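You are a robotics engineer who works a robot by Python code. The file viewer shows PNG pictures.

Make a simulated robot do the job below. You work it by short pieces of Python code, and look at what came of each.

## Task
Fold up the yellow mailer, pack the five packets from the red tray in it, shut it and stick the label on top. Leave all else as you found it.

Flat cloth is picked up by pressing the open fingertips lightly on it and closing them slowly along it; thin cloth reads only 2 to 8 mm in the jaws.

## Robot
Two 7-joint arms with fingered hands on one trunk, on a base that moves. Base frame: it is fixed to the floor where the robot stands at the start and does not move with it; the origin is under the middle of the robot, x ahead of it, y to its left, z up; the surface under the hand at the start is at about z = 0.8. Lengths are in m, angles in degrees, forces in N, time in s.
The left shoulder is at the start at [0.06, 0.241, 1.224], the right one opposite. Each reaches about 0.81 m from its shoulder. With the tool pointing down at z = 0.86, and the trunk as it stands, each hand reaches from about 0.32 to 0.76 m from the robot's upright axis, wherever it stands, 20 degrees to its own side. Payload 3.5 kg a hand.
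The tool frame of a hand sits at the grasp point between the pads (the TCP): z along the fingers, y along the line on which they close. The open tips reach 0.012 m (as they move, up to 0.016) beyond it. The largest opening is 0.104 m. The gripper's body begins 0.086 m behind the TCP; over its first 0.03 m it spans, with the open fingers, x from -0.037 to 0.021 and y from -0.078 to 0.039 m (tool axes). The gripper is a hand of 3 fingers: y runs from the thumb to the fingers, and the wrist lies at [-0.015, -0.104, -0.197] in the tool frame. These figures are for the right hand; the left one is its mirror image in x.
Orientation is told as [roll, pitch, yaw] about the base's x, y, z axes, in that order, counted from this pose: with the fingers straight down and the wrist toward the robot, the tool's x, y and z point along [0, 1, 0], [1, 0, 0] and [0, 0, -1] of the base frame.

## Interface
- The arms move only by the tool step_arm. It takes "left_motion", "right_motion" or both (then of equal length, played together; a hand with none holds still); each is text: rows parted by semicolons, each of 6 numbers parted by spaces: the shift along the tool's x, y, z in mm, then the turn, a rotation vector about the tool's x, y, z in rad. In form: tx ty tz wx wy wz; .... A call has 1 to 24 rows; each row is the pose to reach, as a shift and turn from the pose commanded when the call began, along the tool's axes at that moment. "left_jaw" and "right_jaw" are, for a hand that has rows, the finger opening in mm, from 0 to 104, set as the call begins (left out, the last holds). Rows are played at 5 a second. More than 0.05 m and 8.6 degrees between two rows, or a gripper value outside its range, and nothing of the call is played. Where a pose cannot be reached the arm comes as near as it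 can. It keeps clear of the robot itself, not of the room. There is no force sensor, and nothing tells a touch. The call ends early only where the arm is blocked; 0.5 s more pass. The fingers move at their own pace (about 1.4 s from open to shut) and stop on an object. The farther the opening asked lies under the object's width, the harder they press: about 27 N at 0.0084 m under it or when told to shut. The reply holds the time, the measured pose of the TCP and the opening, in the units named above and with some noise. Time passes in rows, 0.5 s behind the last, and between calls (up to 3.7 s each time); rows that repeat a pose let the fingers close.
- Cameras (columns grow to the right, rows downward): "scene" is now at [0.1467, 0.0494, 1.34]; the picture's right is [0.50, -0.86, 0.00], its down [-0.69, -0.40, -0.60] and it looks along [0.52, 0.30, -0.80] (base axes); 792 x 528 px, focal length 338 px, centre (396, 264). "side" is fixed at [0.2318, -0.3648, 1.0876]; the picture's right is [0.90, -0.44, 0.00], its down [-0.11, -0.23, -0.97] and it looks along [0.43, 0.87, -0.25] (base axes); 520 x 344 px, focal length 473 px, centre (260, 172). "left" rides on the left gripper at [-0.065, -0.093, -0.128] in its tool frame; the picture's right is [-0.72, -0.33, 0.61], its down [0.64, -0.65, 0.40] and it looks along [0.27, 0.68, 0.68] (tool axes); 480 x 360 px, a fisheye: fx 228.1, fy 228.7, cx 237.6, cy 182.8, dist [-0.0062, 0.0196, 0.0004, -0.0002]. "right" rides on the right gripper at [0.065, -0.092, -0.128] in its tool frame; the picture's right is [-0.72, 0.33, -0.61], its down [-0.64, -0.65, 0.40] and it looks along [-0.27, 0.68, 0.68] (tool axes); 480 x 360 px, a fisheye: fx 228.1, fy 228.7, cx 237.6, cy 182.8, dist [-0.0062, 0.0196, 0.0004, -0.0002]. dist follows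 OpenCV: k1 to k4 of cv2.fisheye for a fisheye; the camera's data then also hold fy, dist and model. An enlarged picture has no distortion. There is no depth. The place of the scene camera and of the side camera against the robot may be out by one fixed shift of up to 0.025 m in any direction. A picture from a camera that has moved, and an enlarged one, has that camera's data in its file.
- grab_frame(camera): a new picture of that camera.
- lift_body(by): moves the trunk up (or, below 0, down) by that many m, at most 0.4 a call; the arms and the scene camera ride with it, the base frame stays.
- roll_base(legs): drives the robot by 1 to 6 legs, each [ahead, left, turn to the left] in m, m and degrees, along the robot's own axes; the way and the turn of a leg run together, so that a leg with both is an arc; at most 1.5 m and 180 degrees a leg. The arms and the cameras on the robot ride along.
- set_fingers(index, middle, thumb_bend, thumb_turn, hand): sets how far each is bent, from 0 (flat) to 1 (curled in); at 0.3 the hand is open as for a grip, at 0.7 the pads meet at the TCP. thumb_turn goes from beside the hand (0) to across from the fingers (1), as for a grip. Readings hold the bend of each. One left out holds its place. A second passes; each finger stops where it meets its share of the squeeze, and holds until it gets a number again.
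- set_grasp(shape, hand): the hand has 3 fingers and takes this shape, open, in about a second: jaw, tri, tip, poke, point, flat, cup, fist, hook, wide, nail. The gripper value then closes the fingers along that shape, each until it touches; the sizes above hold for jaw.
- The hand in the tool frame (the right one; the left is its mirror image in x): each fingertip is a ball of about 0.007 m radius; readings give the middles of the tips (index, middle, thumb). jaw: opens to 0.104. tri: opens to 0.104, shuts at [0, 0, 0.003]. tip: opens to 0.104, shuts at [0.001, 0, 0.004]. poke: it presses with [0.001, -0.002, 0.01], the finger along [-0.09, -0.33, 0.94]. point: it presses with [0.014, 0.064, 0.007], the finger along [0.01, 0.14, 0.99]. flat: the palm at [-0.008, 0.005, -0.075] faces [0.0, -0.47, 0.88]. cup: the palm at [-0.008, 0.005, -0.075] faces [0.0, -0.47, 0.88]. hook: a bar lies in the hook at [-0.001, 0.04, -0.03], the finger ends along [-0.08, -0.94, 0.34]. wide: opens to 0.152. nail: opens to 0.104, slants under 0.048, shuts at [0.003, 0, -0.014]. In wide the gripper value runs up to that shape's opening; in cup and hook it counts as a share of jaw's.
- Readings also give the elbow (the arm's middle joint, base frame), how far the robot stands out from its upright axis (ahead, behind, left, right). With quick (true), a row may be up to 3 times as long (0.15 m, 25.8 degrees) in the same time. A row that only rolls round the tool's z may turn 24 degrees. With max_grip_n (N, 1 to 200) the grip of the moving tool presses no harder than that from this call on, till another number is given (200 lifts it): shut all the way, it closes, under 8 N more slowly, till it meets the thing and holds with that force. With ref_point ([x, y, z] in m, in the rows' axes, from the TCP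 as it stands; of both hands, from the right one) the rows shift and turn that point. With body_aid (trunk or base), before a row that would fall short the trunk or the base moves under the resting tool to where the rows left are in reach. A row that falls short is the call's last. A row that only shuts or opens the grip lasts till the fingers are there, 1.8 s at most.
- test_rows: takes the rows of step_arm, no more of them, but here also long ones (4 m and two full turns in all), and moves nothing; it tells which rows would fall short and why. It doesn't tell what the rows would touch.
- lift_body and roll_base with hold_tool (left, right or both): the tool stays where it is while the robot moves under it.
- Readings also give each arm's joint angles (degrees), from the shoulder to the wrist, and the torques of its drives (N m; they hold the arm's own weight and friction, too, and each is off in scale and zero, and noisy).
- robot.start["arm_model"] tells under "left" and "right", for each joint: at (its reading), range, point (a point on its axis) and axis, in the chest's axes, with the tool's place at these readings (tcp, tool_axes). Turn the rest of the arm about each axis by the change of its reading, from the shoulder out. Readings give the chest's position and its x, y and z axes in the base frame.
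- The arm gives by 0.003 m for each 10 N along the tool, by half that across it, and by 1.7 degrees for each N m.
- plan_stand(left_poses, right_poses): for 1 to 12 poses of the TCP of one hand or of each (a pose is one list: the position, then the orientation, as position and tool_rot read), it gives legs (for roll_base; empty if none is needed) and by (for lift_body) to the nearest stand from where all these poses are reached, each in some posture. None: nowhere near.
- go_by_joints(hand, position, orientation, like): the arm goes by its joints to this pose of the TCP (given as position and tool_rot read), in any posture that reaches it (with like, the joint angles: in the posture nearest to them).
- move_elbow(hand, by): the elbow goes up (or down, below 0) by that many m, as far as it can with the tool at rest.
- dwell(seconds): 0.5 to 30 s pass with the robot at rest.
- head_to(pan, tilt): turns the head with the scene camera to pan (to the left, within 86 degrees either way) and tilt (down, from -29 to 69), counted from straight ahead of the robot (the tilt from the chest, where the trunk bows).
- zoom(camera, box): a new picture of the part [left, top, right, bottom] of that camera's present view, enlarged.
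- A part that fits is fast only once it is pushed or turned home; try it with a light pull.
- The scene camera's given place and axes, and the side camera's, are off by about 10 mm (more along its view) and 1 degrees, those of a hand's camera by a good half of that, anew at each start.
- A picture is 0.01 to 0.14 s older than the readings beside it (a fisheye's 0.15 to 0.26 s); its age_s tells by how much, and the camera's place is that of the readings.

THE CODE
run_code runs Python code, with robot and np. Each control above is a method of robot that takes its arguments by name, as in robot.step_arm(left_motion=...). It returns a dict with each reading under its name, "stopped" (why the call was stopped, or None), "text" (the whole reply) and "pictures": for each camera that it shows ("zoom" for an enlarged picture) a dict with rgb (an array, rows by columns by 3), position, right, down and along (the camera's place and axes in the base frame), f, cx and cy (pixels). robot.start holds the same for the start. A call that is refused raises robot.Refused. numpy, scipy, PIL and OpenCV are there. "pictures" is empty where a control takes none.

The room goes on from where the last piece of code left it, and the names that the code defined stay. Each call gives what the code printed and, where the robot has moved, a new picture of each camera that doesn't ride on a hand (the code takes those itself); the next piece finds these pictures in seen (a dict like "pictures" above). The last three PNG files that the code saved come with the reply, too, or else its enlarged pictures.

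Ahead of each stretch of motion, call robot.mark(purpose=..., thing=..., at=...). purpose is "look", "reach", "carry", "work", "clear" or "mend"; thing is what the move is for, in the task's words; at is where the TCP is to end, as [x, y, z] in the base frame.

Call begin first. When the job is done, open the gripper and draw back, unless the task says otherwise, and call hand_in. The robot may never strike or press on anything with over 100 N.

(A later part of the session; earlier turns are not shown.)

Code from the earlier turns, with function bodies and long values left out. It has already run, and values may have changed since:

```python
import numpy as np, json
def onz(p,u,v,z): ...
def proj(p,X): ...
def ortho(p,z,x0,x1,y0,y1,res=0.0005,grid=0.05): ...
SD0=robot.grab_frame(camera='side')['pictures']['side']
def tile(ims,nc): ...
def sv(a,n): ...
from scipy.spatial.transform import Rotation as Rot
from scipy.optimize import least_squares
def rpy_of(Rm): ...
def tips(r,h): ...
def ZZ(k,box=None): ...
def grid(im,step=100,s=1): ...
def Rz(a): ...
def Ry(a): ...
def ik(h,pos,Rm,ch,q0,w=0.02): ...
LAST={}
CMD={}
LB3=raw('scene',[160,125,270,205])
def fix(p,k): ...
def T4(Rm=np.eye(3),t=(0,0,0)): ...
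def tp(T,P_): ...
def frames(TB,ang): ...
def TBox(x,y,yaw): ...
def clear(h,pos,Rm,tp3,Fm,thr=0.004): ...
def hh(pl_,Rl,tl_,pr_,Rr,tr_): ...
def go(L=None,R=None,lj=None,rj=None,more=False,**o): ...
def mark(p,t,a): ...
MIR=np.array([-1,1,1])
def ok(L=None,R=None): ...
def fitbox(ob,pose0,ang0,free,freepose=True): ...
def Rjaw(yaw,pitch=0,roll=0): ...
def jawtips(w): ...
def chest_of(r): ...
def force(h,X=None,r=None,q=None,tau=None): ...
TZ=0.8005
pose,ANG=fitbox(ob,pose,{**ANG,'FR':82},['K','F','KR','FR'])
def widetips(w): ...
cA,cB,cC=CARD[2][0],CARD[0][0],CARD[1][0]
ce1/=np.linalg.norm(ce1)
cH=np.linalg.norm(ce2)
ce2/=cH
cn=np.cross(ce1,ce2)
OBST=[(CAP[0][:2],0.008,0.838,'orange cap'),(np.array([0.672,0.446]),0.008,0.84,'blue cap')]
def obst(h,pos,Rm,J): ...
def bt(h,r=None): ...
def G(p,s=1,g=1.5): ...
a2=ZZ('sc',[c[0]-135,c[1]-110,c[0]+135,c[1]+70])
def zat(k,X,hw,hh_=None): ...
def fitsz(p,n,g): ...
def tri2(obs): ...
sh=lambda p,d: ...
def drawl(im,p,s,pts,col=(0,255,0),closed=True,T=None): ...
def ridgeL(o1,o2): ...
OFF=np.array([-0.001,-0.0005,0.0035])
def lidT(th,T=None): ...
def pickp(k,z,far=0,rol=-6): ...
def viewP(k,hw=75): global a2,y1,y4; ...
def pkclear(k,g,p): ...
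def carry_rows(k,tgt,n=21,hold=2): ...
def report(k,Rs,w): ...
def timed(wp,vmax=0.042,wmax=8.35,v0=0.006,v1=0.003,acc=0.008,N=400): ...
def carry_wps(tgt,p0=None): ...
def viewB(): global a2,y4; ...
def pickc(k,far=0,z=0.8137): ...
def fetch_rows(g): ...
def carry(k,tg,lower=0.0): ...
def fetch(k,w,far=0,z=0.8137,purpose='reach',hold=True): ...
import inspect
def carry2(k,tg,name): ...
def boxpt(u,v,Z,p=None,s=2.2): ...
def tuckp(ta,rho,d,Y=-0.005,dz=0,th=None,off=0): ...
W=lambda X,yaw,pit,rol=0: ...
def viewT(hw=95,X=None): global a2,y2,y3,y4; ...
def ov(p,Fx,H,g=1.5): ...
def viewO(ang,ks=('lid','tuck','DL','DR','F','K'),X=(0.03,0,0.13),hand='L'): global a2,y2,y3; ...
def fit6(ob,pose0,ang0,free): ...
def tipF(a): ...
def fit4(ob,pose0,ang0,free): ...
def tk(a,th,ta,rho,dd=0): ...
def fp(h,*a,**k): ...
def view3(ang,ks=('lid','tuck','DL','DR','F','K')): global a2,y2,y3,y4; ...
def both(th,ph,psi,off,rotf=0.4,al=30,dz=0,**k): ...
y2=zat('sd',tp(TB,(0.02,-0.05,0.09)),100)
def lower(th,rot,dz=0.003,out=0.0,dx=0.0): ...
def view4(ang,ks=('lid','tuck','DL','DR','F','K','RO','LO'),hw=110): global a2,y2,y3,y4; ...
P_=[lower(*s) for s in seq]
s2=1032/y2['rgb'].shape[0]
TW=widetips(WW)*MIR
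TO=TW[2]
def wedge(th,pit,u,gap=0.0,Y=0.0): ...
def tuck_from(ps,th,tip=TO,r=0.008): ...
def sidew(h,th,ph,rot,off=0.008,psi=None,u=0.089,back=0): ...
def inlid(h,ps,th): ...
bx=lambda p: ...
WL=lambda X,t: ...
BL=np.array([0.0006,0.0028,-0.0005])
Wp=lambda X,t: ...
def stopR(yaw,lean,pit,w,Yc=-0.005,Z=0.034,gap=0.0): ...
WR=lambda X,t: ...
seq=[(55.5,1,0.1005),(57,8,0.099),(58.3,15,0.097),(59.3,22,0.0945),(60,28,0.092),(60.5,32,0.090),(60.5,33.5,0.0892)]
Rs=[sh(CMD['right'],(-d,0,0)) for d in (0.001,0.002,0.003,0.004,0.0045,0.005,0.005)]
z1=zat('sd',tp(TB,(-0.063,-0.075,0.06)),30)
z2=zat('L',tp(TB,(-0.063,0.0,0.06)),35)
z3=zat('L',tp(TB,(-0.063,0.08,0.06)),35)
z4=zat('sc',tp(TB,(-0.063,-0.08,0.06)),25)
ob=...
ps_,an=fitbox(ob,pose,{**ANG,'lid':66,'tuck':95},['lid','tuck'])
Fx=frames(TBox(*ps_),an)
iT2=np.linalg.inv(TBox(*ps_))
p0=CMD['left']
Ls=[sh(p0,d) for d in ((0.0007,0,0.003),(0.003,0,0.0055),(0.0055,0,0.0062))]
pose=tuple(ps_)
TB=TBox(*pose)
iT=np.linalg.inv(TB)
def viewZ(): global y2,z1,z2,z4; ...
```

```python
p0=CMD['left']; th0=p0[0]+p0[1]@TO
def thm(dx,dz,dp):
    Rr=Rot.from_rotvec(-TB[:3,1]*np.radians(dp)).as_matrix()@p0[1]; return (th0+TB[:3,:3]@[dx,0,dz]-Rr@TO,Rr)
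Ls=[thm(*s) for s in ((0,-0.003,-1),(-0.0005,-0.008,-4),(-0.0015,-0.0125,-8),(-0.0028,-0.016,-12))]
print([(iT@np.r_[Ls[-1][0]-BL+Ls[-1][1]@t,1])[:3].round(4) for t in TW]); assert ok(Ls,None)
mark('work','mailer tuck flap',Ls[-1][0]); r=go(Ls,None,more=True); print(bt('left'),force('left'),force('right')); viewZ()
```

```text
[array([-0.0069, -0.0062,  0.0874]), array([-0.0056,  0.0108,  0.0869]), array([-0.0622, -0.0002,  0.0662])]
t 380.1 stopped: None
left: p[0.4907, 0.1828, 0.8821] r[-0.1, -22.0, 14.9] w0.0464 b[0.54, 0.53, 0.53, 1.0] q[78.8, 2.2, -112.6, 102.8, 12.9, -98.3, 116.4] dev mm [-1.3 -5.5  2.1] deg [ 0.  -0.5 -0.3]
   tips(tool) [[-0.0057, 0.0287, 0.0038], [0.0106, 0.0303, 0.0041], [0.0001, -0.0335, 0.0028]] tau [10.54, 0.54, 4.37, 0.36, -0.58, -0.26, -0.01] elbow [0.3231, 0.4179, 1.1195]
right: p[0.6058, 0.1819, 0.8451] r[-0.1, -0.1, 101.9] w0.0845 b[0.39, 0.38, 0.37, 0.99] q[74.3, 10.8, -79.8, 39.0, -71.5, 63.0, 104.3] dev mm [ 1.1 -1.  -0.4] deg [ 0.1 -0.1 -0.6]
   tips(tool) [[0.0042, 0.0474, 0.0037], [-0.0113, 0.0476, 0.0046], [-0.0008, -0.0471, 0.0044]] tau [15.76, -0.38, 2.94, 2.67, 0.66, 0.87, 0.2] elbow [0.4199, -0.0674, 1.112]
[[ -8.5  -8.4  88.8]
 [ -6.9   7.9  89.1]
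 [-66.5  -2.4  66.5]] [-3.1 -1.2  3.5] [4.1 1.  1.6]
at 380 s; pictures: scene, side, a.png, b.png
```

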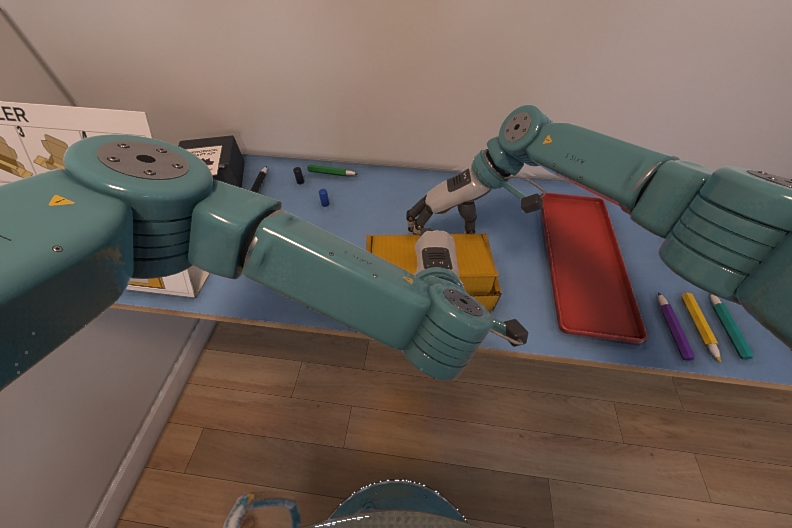

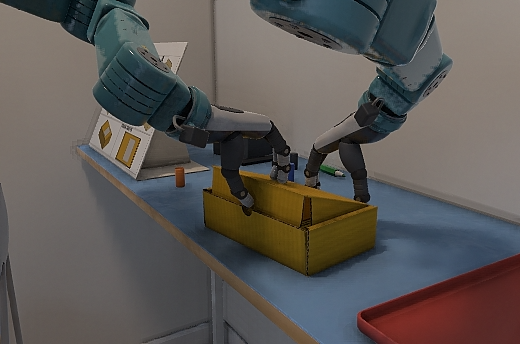

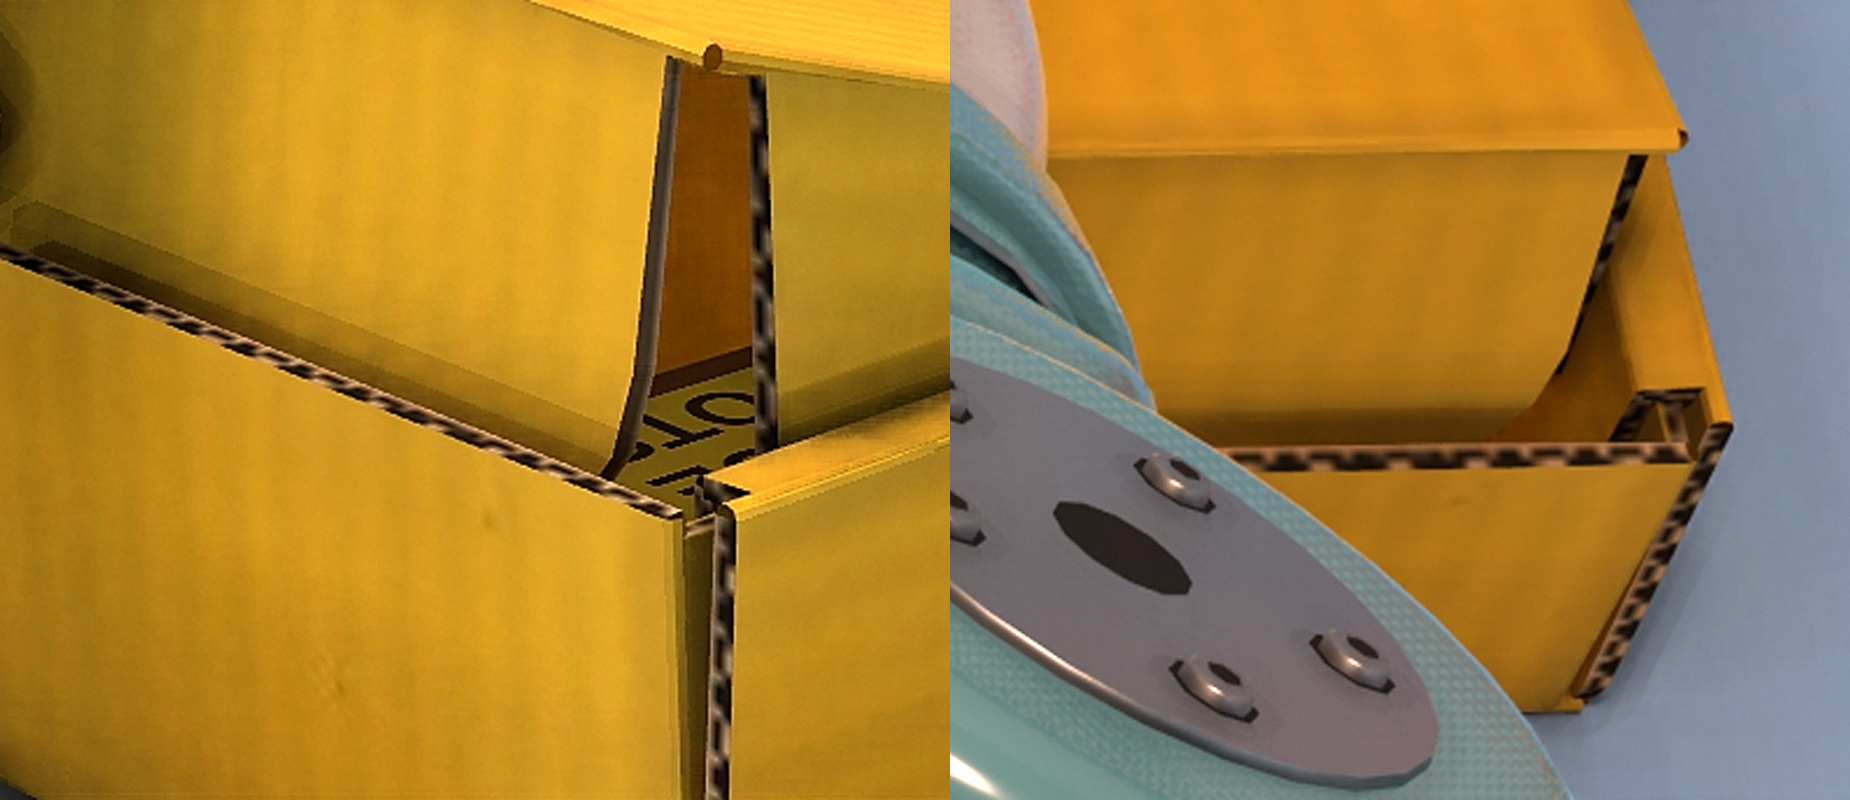

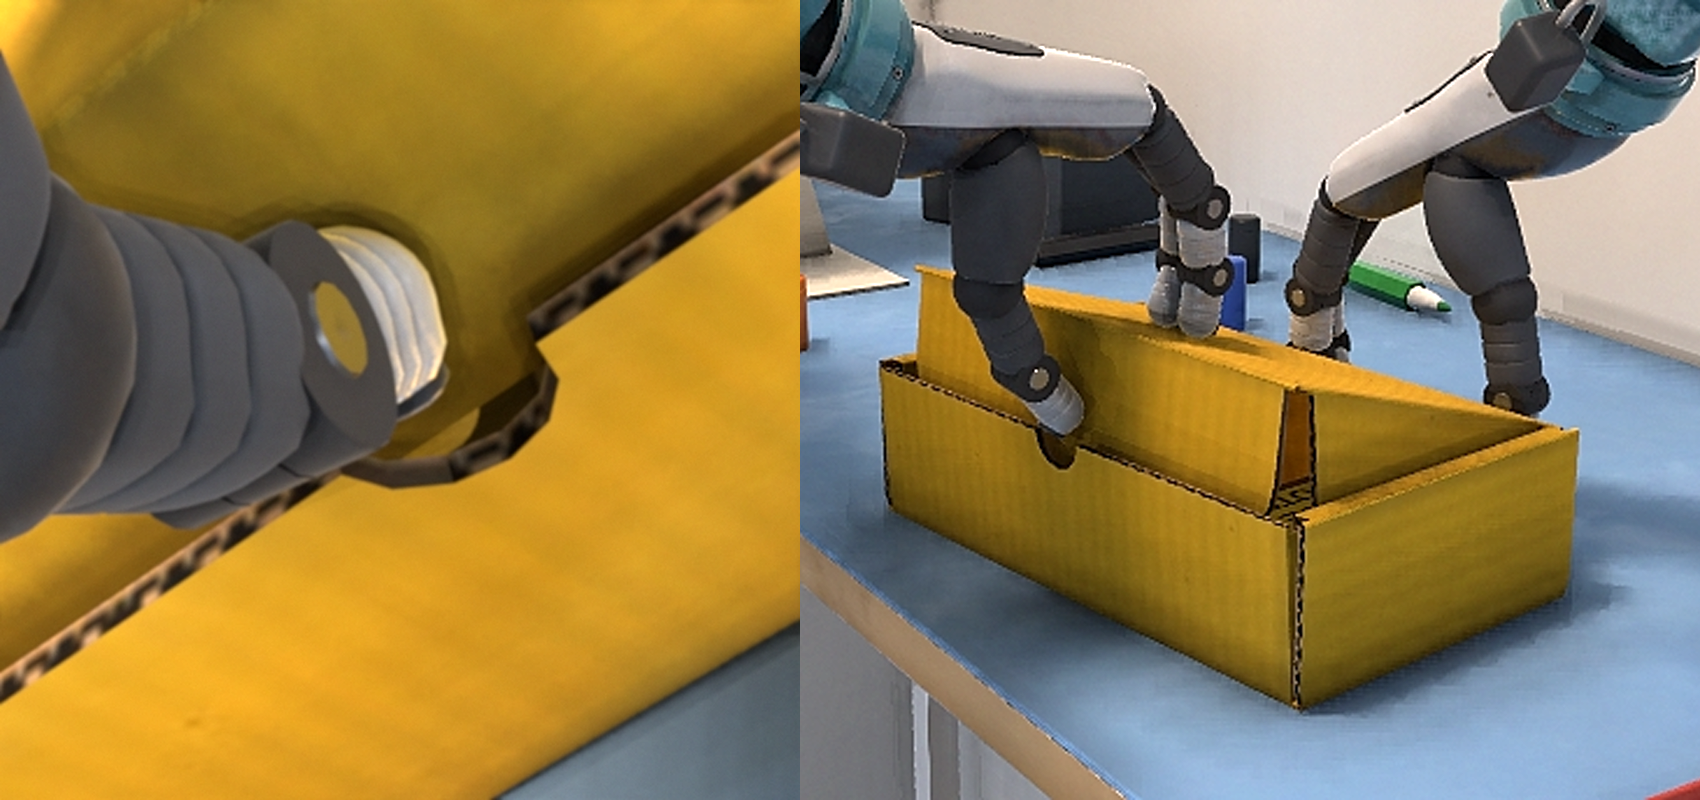

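```python
T2=widetips(0.070)*MIR; FO2=(T2[0]+T2[1])/2; FO2[0]=0
def lidp(th,pit,u,gap):
    P=tp(frames(TB,{**ANG,'lid':th})['lid'],[u,0,-(0.008+gap)]); Rw=TB[:3,:3]@Rjaw(0,pit,0); return (P-Rw@FO2+BL,Rw)
seq=[(73.5,19,0.086,0.001),(74,15,0.094,0.0),(78,12.5,0.097,-0.0015),(83,11,0.097,-0.002),(87.5,10,0.097,-0.002),(90,10,0.097,-0.002),(90.5,10,0.097,-0.002)]
Ls=[lidp(*s) for s in seq]
for s,p in zip(seq,Ls):
    Fx=frames(TB,{**ANG,'lid':s[0],'tuck':180-s[0]}); print(s,clear('left',p[0]-BL,p[1],widetips(0.07),Fx,0.005))
Rs=[sh(CMD['right'],(d,0,0)) for d in (0.004,0.008,0.009)]
assert ok(Ls,Rs)
mark('work','mailer lid',Ls[-1][0]); r=go(Ls,Rs,lj=70,more=True); print(bt('left'),force('left'),force('right')); viewZ()
```

```text
(73.5, 19, 0.086, 0.001) ['lid/index:1', 'lid/middle:0']
(74, 15, 0.094, 0.0) ['lid/index:-0', 'lid/middle:-1']
(78, 12.5, 0.097, -0.0015) ['lid/index:-2', 'lid/middle:-2']
(83, 11, 0.097, -0.002) ['lid/index:-2', 'lid/middle:-3']
(87.5, 10, 0.097, -0.002) ['lid/index:-2', 'lid/middle:-3']
(90, 10, 0.097, -0.002) ['lid/index:-2', 'lid/middle:-3']
(90.5, 10, 0.097, -0.002) ['lid/index:-2', 'lid/middle:-3']
t 382.0 stopped: None
left: p[0.4503, 0.1749, 0.8625] r[0.1, -10.9, 14.8] w0.0706 b[0.43, 0.41, 0.44, 0.99] q[76.1, 3.7, -108.7, 105.5, 20.6, -97.0, 114.0] dev mm [-1.4 -2.7  3. ] deg [ 0.3 -0.8 -0.3]
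   tips(tool) [[-0.0057, 0.0429, 0.0041], [0.0113, 0.0451, 0.0039], [-0.0002, -0.0438, 0.0031]] tau [8.16, -1.34, 3.97, 1.63, -0.06, -0.03, 0.04] elbow [0.3242, 0.4244, 1.1095]
right: p[0.6135, 0.1844, 0.8432] r[-0.1, 0.0, 102.3] w0.0846 b[0.37, 0.37, 0.38, 0.98] q[74.9, 6.5, -78.8, 29.9, -70.3, 65.2, 99.2] dev mm [ 0.1 -0.8 -2.3] deg [ 0.  -0.1 -0.2]
   tips(tool) [[0.0059, 0.05, 0.0035], [-0.0111, 0.05, 0.0041], [-0.0001, -0.0513, 0.0024]] tau [17.46, 0.63, 2.95, 1.8, 0.51, -0.09, 0.16] elbow [0.4161, -0.0438, 1.115]
[[ -34.7   -5.6   66.1]
 [ -32.5   11.4   66.7]
 [-120.     0.4   50.7]] [ 0.5 -0.1  4.2] [-0.3  0.4  1.4]
at 382 s; pictures: scene, side, a.png, b.png
```

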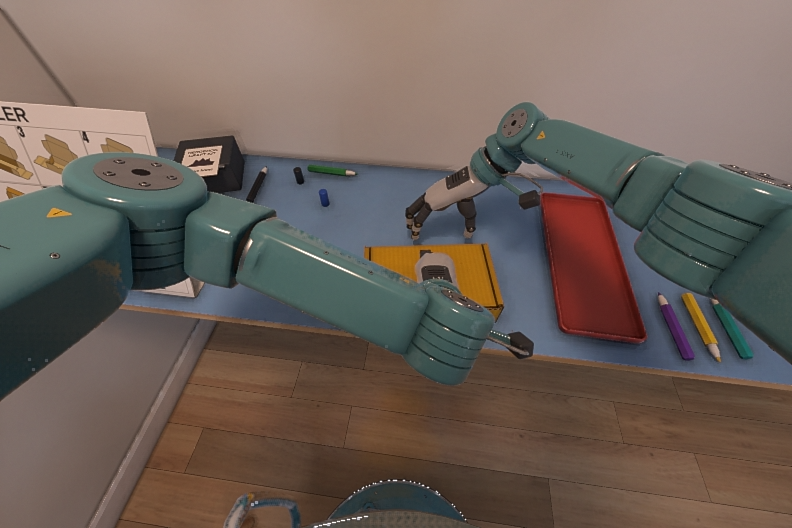

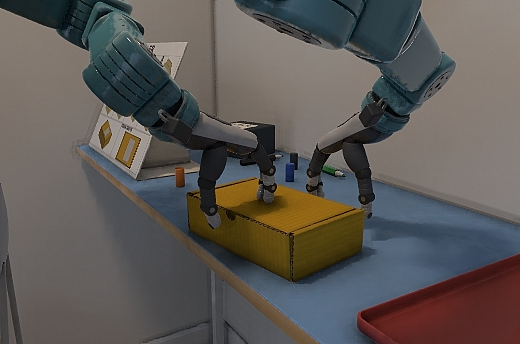

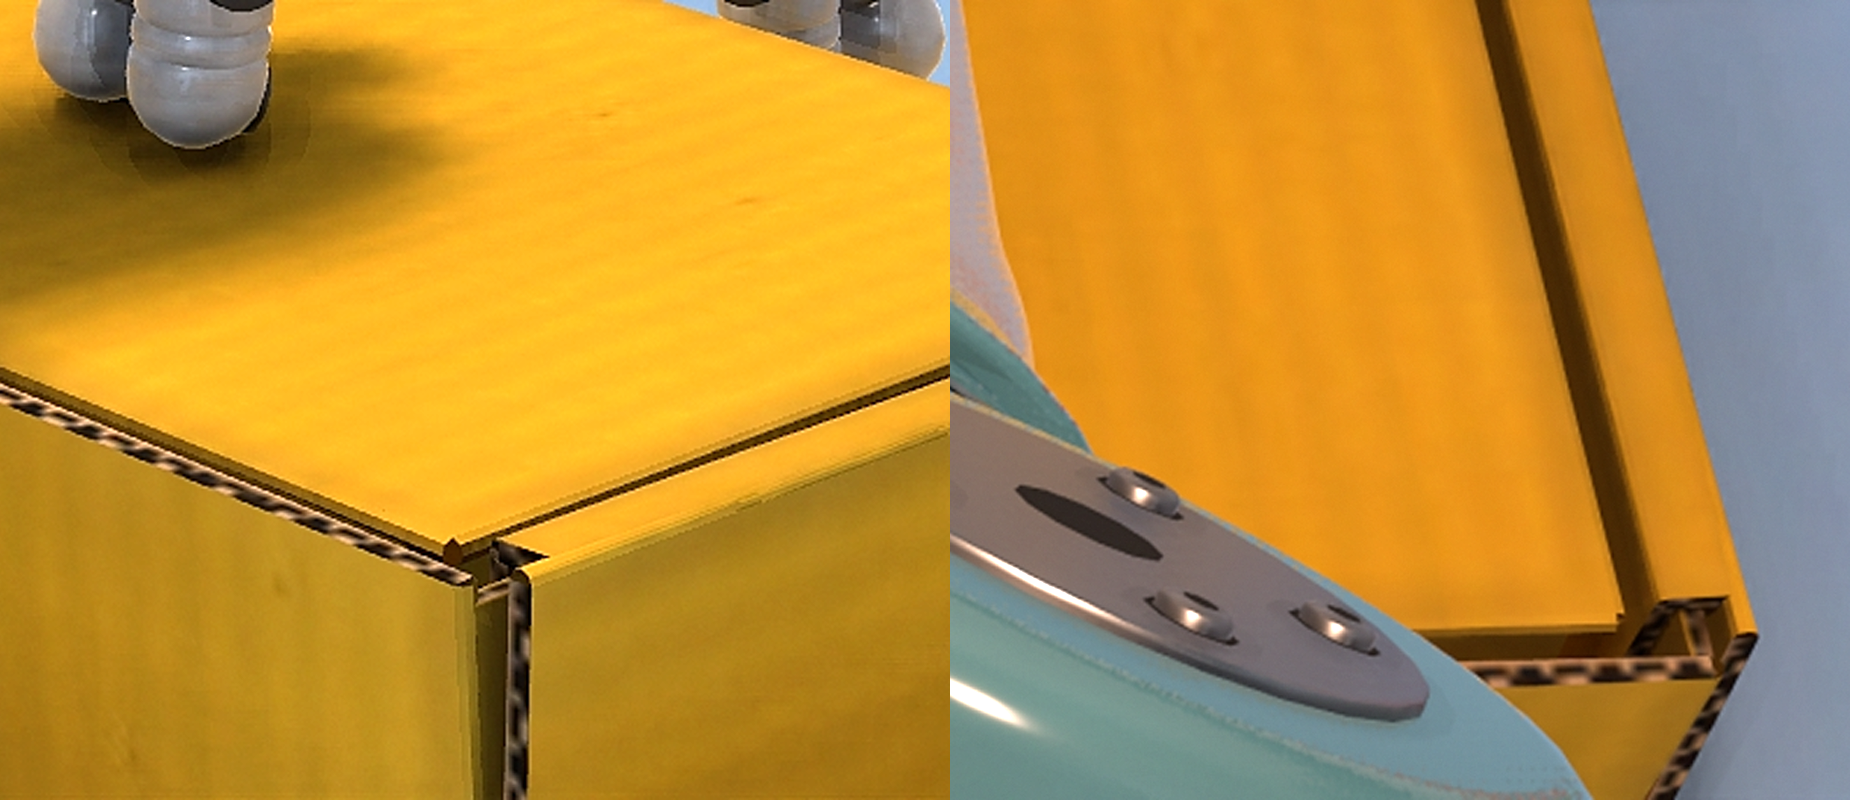

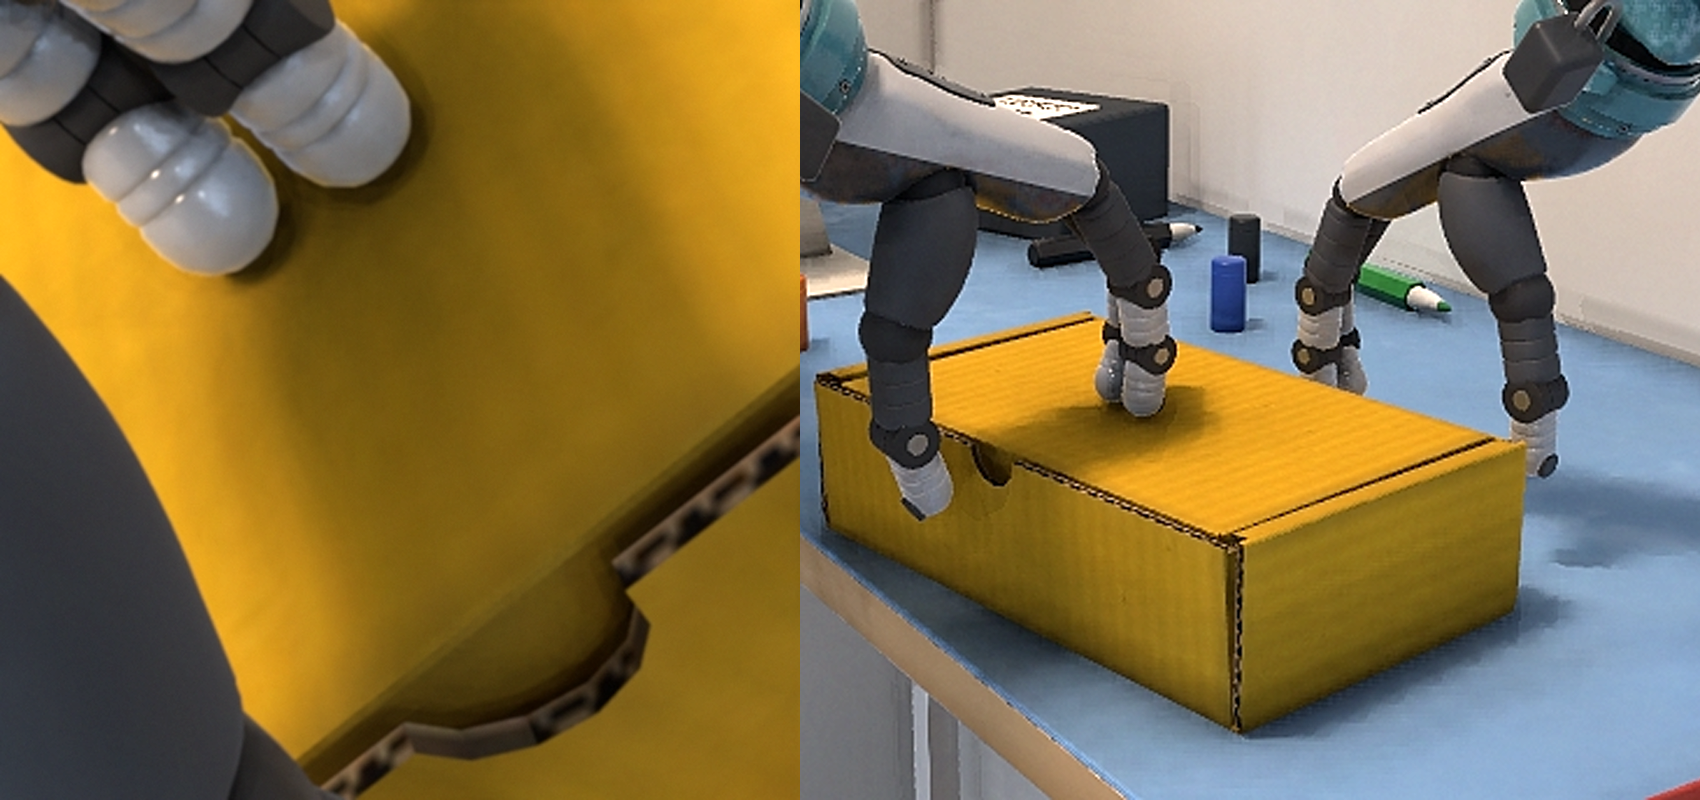

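```python
d1=ZZ('sc',[165,125,270,205]); sv(grid(G(d1,2.0,1.7)),'a.png')
ims=[]
for nm in ('LB3','SC0','SD0','L3'):
    p=globals()[nm]; print(nm,p['rgb'].shape,np.round(p['position'],3),p['f']); ims.append(fitsz(p,600,1.6))
sv(tile(ims,2),'b.png')
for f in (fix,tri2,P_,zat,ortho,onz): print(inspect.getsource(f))
```

```text
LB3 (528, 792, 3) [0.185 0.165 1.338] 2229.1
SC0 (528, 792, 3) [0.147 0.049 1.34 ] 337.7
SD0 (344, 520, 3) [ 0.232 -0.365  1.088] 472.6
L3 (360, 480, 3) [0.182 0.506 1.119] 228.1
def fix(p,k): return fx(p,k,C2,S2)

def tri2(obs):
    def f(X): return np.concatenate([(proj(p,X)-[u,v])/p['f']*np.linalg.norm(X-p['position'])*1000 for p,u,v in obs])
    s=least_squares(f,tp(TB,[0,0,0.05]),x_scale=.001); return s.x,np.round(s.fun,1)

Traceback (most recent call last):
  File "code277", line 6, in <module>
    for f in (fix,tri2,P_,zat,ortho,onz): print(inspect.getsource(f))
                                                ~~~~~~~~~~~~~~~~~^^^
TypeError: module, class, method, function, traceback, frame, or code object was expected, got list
at 382 s; pictures: a.png, b.png
```

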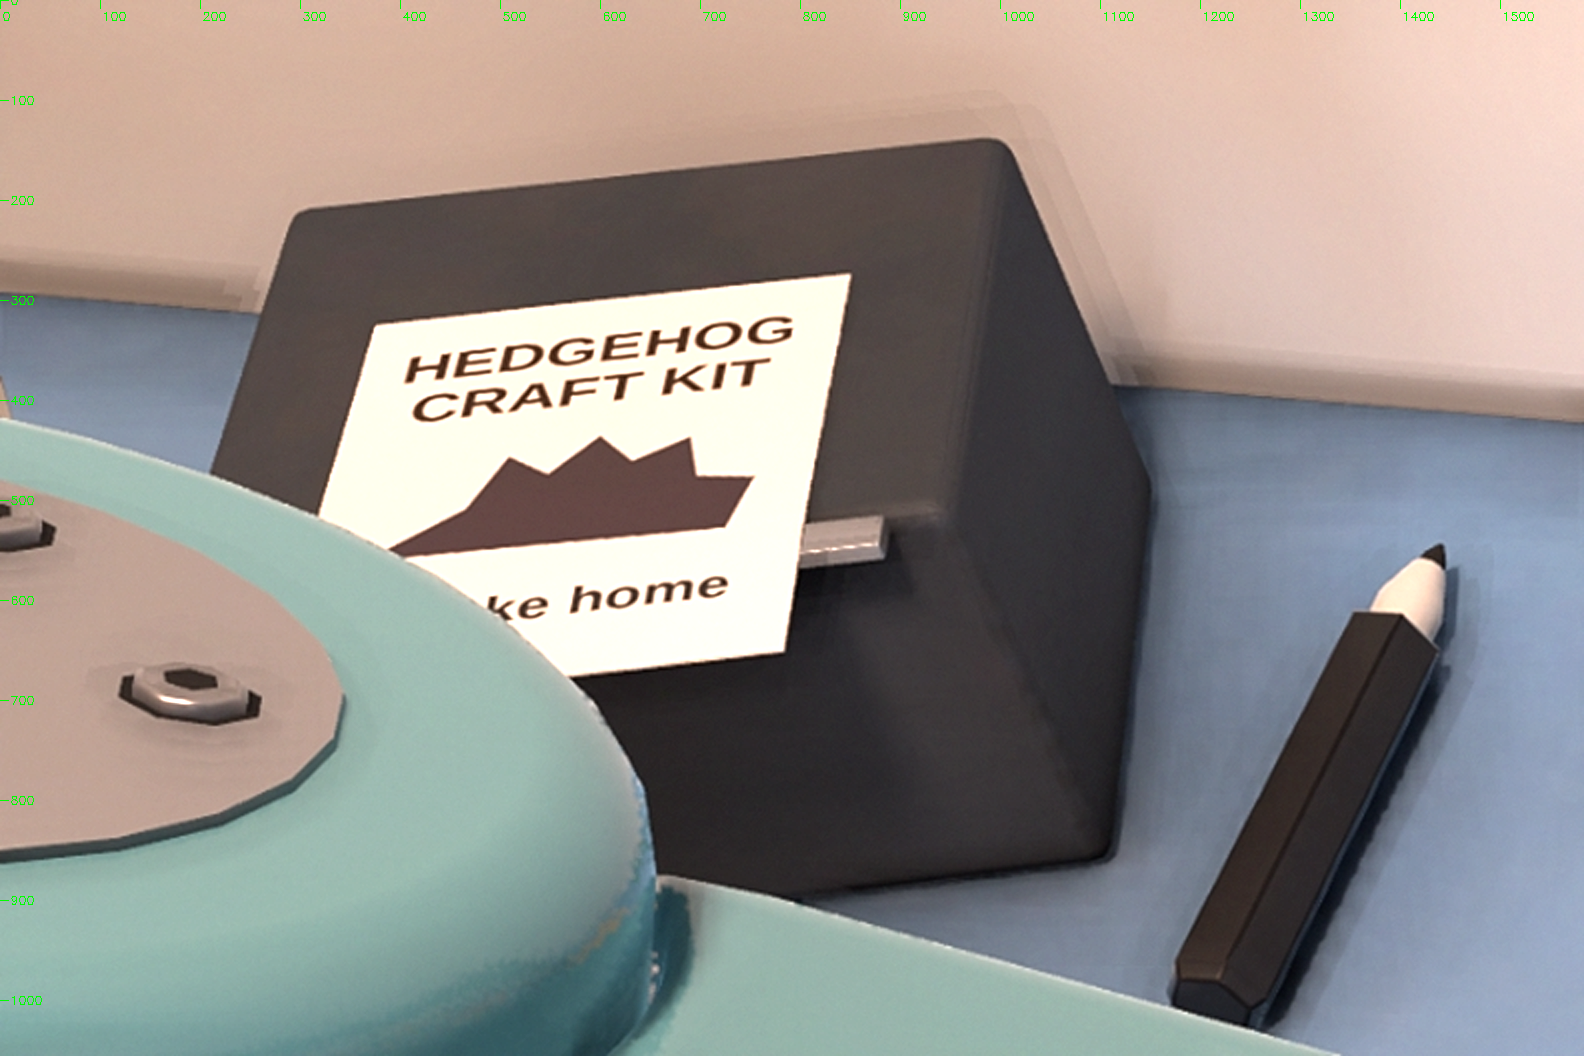

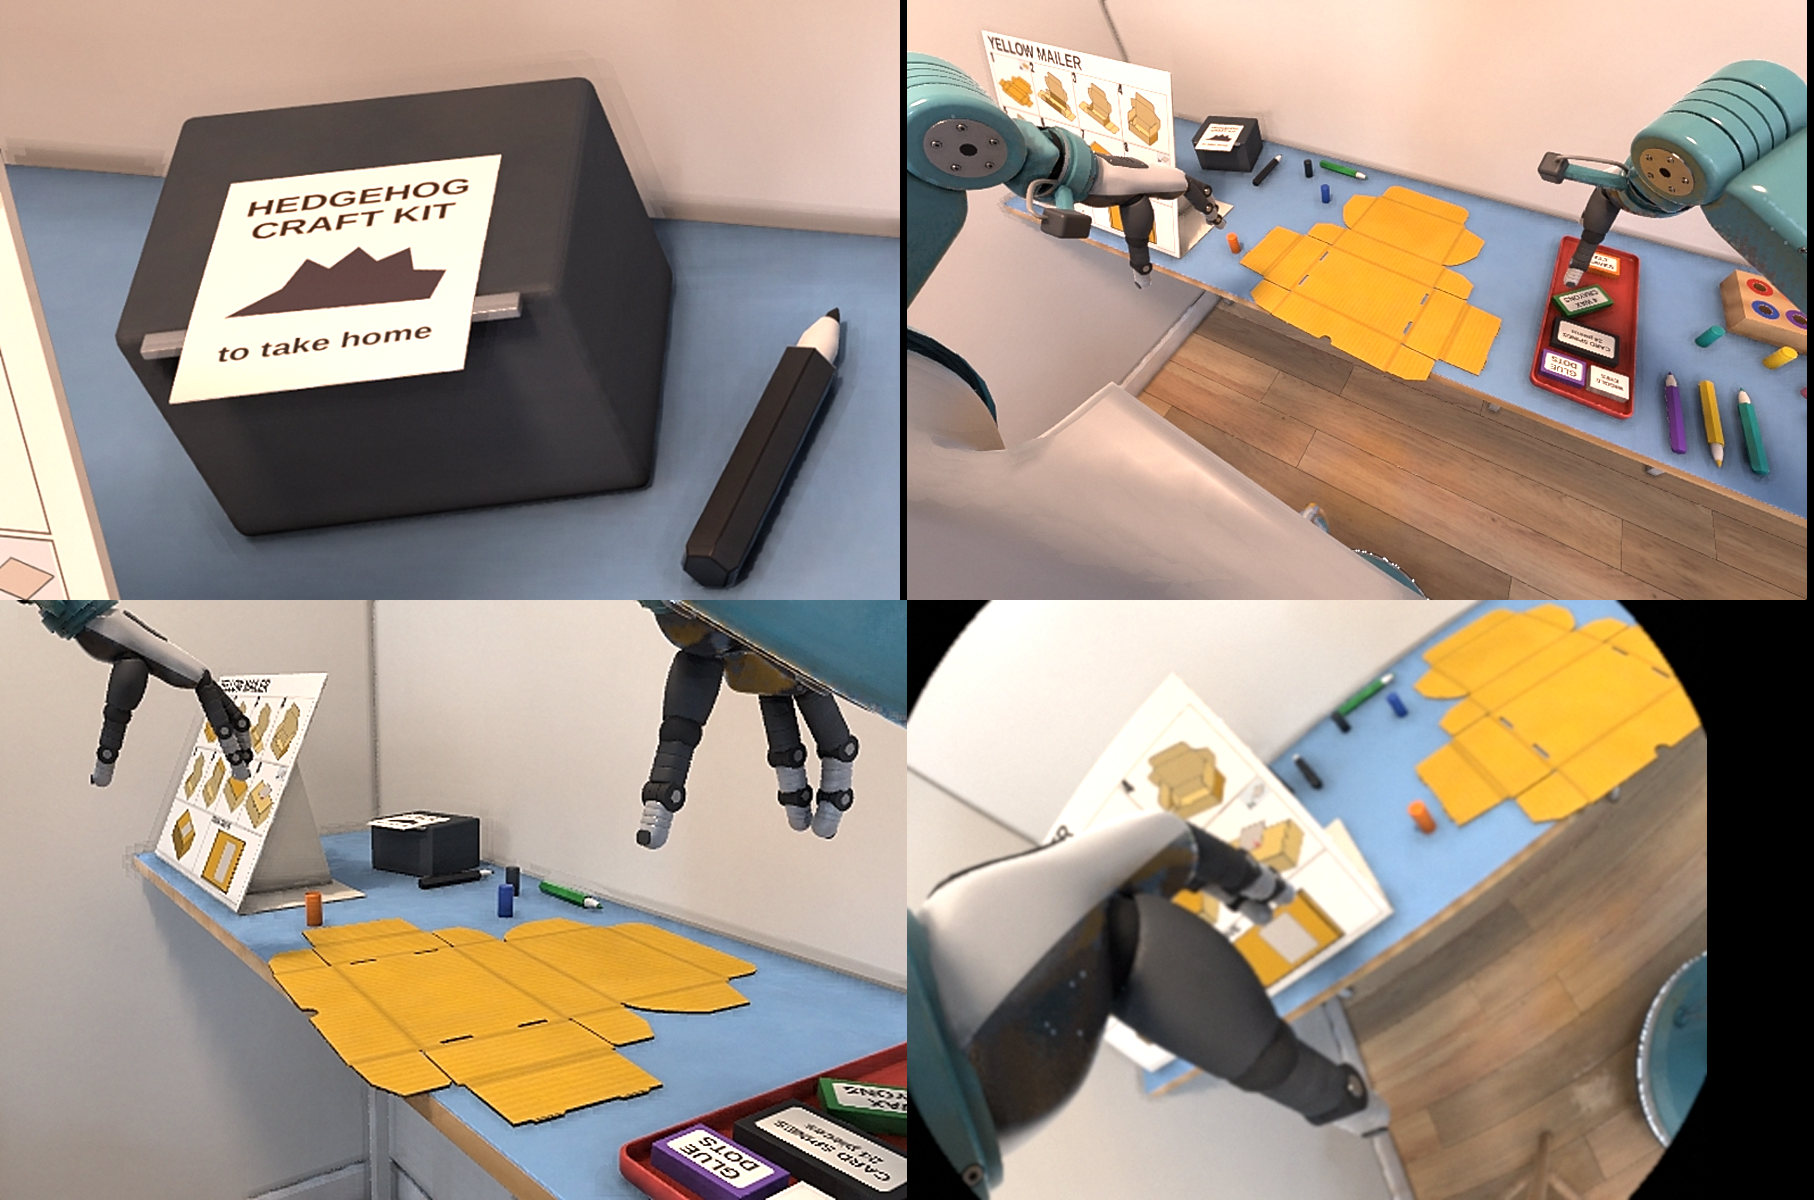

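```python
lb=fix(LB3,'sc'); sL=600/528
def Dm(v): return T4(Rz(v[2]),(v[0],v[1],TZ))
# dispenser frame: origin middle of the front bottom edge, x away from its front, y left
def dpts(v):
    L,W,H=v[3:6]; lx0,lx1,ly,lw,lz=v[6:11]
    return dict(bfl=(0,W/2,0),bfr=(0,-W/2,0),bbr=(L,-W/2,0),tfr=(0,-W/2,H),tbr=(L,-W/2,H),tbl=(L,W/2,H),tfl=(0,W/2,H),lbl=(lx1,ly+lw/2,lz),lbr=(lx1,ly-lw/2,lz),lfr=(lx0,ly-lw/2,lz),lfl=(lx0,ly+lw/2,lz))
obD=[(lb,sL,*uv,k,w) for k,uv,w in [('bfl',(237,538),.5),('bfr',(654,489),.5),('bbr',(675,271),.5),('tfr',(551,289),.5),('tbr',(592,75),.5),('tbl',(186,118),.5),('tfl',(113,336),.5),('lbl',(231,184),1),('lbr',(501,155),1),('lfr',(465,370),1),('lfl',(170,403),1)]]
obD+=[(d1,2,374,325,'lbl',1),(d1,2,851,273,'lbr',1),(d1,2,785,652,'lfr',1)]
def fitD(ob,v0):
    def f(v):
        P=dpts(v); o=[(v[10]-v[5]-0.0007)*1500]
        for p,s,u,w_,k,wt in ob:
            X=tp(Dm(v),P[k]); o+=list(wt*(proj(p,X)-((np.array([u,w_])+.5)/s-.5))/p['f']*np.linalg.norm(X-p['position'])*1000)
        return np.array(o)
    s=least_squares(f,v0,x_scale=[.001,.001,1]+[.001]*8); print(np.round(s.x,4).tolist(),np.round(np.hypot(s.fun[1::2],s.fun[2::2]),1)); return s.x
vD=fitD(obD,[0.66,0.72,30,0.08,0.1,0.07,-0.025,0.05,0,0.07,0.07])
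P=dpts(vD); print({k:np.round(tp(Dm(vD),x),4).tolist() for k,x in P.items()})
d2=zat('sd',tp(Dm(vD),(0.02,0,0.04)),45); im=np.ascontiguousarray(fitsz(d2,1032,1.8)); s_=1032/d2['rgb'].shape[0]
E=[['lbl','lbr','lfr','lfl'],['tfl','tfr','tbr','tbl'],['tfl','bfl','bfr','tfr'],['tfr','bfr','bbr','tbr']]
drawl(im,d2,s_,[np.array([tp(Dm(vD),P[k]) for k in e]) for e in E],T=np.eye(4)); sv(grid(im),'a.png')
s0=fix(SD0,'sd'); im=np.ascontiguousarray(G(s0,8,1.8)); drawl(im,s0,8,[np.array([tp(Dm(vD),P[k]) for k in e]) for e in E],T=np.eye(4)); sv(im[850:1500,1300:2500],'b.png')
```

```text
[0.6505, 0.7049, 25.1134, 0.1086, 0.1184, 0.0723, -0.0329, 0.0688, 0.0006, 0.0762, 0.073] [0.8 0.7 0.3 1.1 0.5 0.6 0.7 0.2 0.5 0.7 0.6 0.6 0.3 0.3]
{'bfl': [0.6254, 0.7585, 0.8005], 'bfr': [0.6756, 0.6513, 0.8005], 'bbr': [0.774, 0.6974, 0.8005], 'tfr': [0.6756, 0.6513, 0.8728], 'tbr': [0.774, 0.6974, 0.8728], 'tbl': [0.7237, 0.8046, 0.8728], 'tfl': [0.6254, 0.7585, 0.8728], 'lbl': [0.6964, 0.7691, 0.8735], 'lbr': [0.7287, 0.7001, 0.8735], 'lfr': [0.6366, 0.657, 0.8735], 'lfl': [0.6043, 0.7259, 0.8735]}
Traceback (most recent call last):
  File "code278", line 20, in <module>
    drawl(im,d2,s_,[np.array([tp(Dm(vD),P[k]) for k in e]) for e in E],T=np.eye(4)); sv(grid(im),'a.png')
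    ~~~~~^^^^^^^^^^^^^^^^^^^^^^^^^^^^^^^^^^^^^^^^^^^^^^^^^^^^^^^^^^^^^^^^^^^^^^^^^^
  File "code135", line 4, in drawl
    uv=(proj(p,tp(TB if T is None else T,pts))+.5)*s-.5; cv2.polylines(im,[np.round(uv*16).astype('int32')],closed,col,1,cv2.LINE_AA,4)
                                                         ~~~~~~~~~~~~~^^^^^^^^^^^^^^^^^^^^^^^^^^^^^^^^^^^^^^^^^^^^^^^^^^^^^^^^^^^^^^^^^
cv2.error: OpenCV(4.12.0) /io/opencv/modules/imgproc/src/drawing.cpp:2458: error: (-215:Assertion failed) p.checkVector(2, CV_32S) >= 0 in function 'polylines'
at 382 s; pictures: 1415_zoom.png
```

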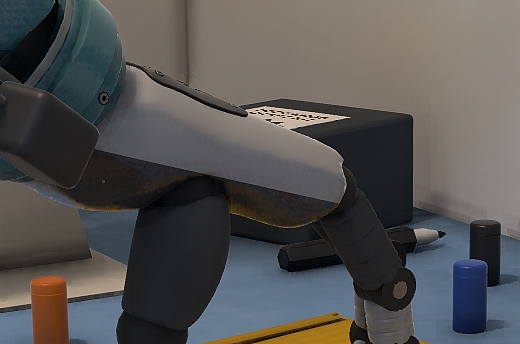

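```python
TD=Dm(vD); iD=np.linalg.inv(TD); ZL=vD[10]-TZ
def Rup(yaw,down=0):
    z=np.array([np.cos(np.radians(yaw))*np.cos(np.radians(down)),np.sin(np.radians(yaw))*np.cos(np.radians(down)),-np.sin(np.radians(down))]); x=np.cross([0,0,-1.],z); x/=np.linalg.norm(x); return np.c_[x,np.cross(z,x),z]
def pickL(rel=48,x=-0.019,y=-0.008,dz=0,back=0,down=0):
    Rw=Rup(vD[2]+rel,down); return (tp(TD,(x,y,ZL+dz))-Rw@(OFF+[0,0,back]),Rw)
gp=pickL(); print(np.round(gp[0],4),np.round(rpy_of(gp[1]),1),np.round(gp[0]+gp[1]@[-.015,-.104,-.197],3),obst('right',*gp,jawtips(0.03)))
print(OBST,cA,ce1,ce2,cn,cH)
TBn=TBox(0.506,0.189,15.1)
def placeL(tilt,T=None,dz=0):
    T=TBn if T is None else T; rel=iD@T4(gp[1],gp[0]); far=T4(t=(vD[7],vD[8],ZL))
    M=T@T4(Ry(tilt),(0.052,0,0.0605+dz))@np.linalg.inv(far)@rel; return (M[:3,3],M[:3,:3])
Fc=frames(TBn,{**ANG,'lid':90,'tuck':90,'DL':90,'DR':90})
for t in (15,20,25): p=placeL(t); print(t,np.round(p[0],3),np.round(rpy_of(p[1])),clear('right',*p,jawtips(0.0),{k:Fc[k] for k in('lid','F','RS')},0.01))
pl_=lambda p:[*map(float,np.round(p[0],4)),*map(float,np.round(rpy_of(p[1]),1))]
print(robot.plan_stand(right_poses=[pl_(gp),pl_(pickL(back=0.06))])['text'])
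Lp=[(tp(TBn,(x,y,0.066)),TBn[:3,:3]@Rjaw(-45,15,0)) for x,y in ((0.04,0),(-0.04,0))]
print(robot.plan_stand(right_poses=[pl_(gp),pl_(pickL(back=0.06)),pl_(placeL(22))],left_poses=[pl_(p) for p in Lp])['text'])
```

```text
solution.py:74: UserWarning: Gimbal lock detected. Setting third angle to zero since it is not possible to uniquely determine all angles.
[0.6366 0.686  0.0725] [106.9  90.    0. ] [0.565 0.502 0.176] {'orange cap': 45, 'blue cap': 62, 'card': 610}
[(array([0.4667972 , 0.51210721]), 0.008, 0.838, 'orange cap'), (array([0.672, 0.446]), 0.008, 0.84, 'blue cap')] [0.3946139  0.58241511 0.80504691] [-0.14722321  0.98910329  0.        ] [0.41575107 0.06188252 0.90737071] [ 0.89748336  0.13358603 -0.4203313 ] 0.2992961737933465
15 [0.476 0.169 0.884] [ -48.   75. -165.] ['lid/index1:1', 'lid/index:2', 'lid/middle1:2', 'lid/middle:-2', 'F/index1:-2', 'F/index:6', 'F/middle1:-3', 'F/middle:-6']
20 [0.478 0.169 0.891] [ -48.   70. -165.] ['lid/middle1:7', 'lid/middle:6', 'F/index1:9', 'F/middle1:3', 'F/middle:3']
25 [0.481 0.17  0.898] [ -48.   65. -165.] []
code279:15: UserWarning: Gimbal lock detected. Setting third angle to zero since it is not possible to uniquely determine all angles.
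  print(robot.plan_stand(right_poses=[pl_(gp),pl_(pickL(back=0.06))])['text'])
legs: None
by: None
code279:17: UserWarning: Gimbal lock detected. Setting third angle to zero since it is not possible to uniquely determine all angles.
  print(robot.plan_stand(right_poses=[pl_(gp),pl_(pickL(back=0.06)),pl_(placeL(22))],left_poses=[pl_(p) for p in Lp])['text'])
legs: None
by: None
at 382 s; pictures: scene, side
```

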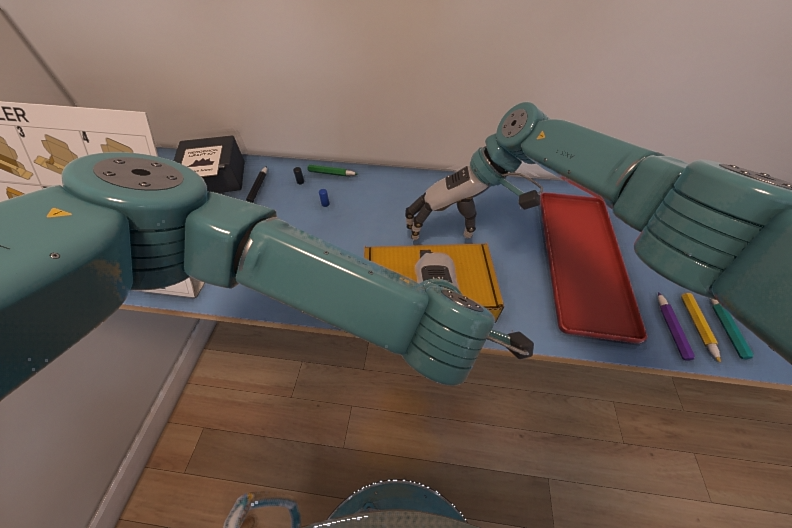

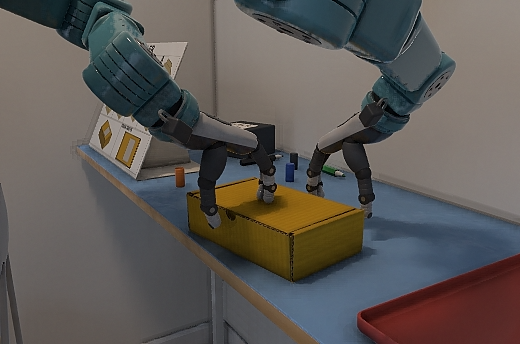

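```python
ZL=vD[10]; gp=pickL(down=2); print(np.round(gp[0],4),np.round(rpy_of(gp[1]),1),np.round(gp[0]+gp[1]@[-.015,-.104,-.197],3),obst('right',*gp,jawtips(0.03)))
print(robot.plan_stand(right_poses=[pl_(gp),pl_(pickL(back=0.06,down=2))])['text'])
print(robot.plan_stand(right_poses=[pl_(gp),pl_(pickL(back=0.06,down=2)),pl_(placeL(22))],left_poses=[pl_(p) for p in Lp])['text'])
b0=np.array(LAST['robot x, y, heading']); ch0=chest_of(LAST)
def chest_at(b):
    Rr=Rz(b[2]-b0[2]); return (np.r_[b[:2],0]+Rr@(ch0[0]-np.r_[b0[:2],0]),Rr@ch0[1])
def bestik(h,p,ch):
    o=[]
    for q0 in ([45,35,-45,85,80,-50,-20],[70,10,-75,40,-70,60,100],[30,20,-30,90,0,-30,0],[30,20,-30,90,60,-40,-100],[30,20,-30,90,-100,40,60],[60,30,-60,90,0,-60,90]):
        q,e,m,el=ik(h,*p,ch,q0)
        if e<0.002: o.append((round(m),np.round(q).astype(int).tolist(),np.round(el,2).tolist()))
    return sorted(o,reverse=True)[:2]
for b in ((0.028,0.128,11),(0.06,0.30,30),(0.07,0.35,28),(0.08,0.42,15),(0.08,0.28,40)):
    ch=chest_at(np.array(b)); print(b,'\n pick',bestik('right',gp,ch),'\n place',bestik('right',placeL(22),ch),'\n L',bestik('left',Lp[0],ch)[:1])
```

```text
[0.6366 0.6859 0.8731] [  -0.    88.  -106.9] [0.566 0.505 0.984] {'orange cap': 119, 'blue cap': 132, 'card': 76}
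legs: [[0.15, 0.15, 0.0], [0.0, 0.0, 15.0]]
by: -0.1
legs: [[0.0, 0.15, 0.0], [0.0, 0.0, 15.0]]
by: -0.3
(0.028, 0.128, 11) 
 pick [] 
 place [(29, [84, 44, -110, 115, 60, -30, -142], [0.39, -0.24, 1.16]), (29, [56, 45, -76, 115, -119, 48, 21], [0.35, -0.25, 1.08])] 
 L [(44, [55, 21, -73, 95, 24, -47, 36], [0.24, 0.51, 1.04])]
(0.06, 0.3, 30) 
 pick [(27, [69, 4, -87, 44, -108, 20, -2], [0.46, 0.27, 1.08]), (27, [69, 4, -88, 44, -108, 19, -2], [0.46, 0.27, 1.09])] 
 place [(11, [29, 105, -81, 133, -63, 4, -41], [0.37, -0.14, 1.27]), (11, [24, 105, -76, 133, -45, 2, -58], [0.37, -0.14, 1.28])] 
 L []
(0.07, 0.35, 28) 
 pick [(37, [65, 14, -82, 61, -125, 24, 10], [0.48, 0.25, 1.07]), (37, [64, 14, -81, 61, -125, 25, 8], [0.48, 0.25, 1.07])] 
 place [(15, [44, 109, -96, 129, -32, 12, -78], [0.33, -0.11, 1.28]), (15, [40, 109, -93, 129, -27, 12, -83], [0.34, -0.11, 1.28])] 
 L []
(0.08, 0.42, 15) 
 pick [(31, [66, 8, -87, 61, -113, 24, -5], [0.46, 0.26, 1.07]), (31, [65, 8, -85, 61, -114, 25, -6], [0.45, 0.26, 1.07])] 
 place [(25, [35, 102, -77, 119, -43, 27, -69], [0.27, -0.09, 1.26]), (25, [23, 102, -67, 119, -37, 25, -74], [0.28, -0.08, 1.26])] 
 L []
(0.08, 0.28, 40) 
 pick [(37, [79, 18, -110, 63, 33, -16, -118], [0.54, 0.27, 1.13]), (36, [79, 18, -111, 63, 33, -16, -117], [0.54, 0.27, 1.13])] 
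 place [(5, [64, 117, -123, 139, -103, 3, -10], [0.38, -0.14, 1.27]), (5, [64, 117, -123, 139, -103, 3, -11], [0.38, -0.14, 1.27])] 
 L []
at 382 s; pictures: scene, side
```

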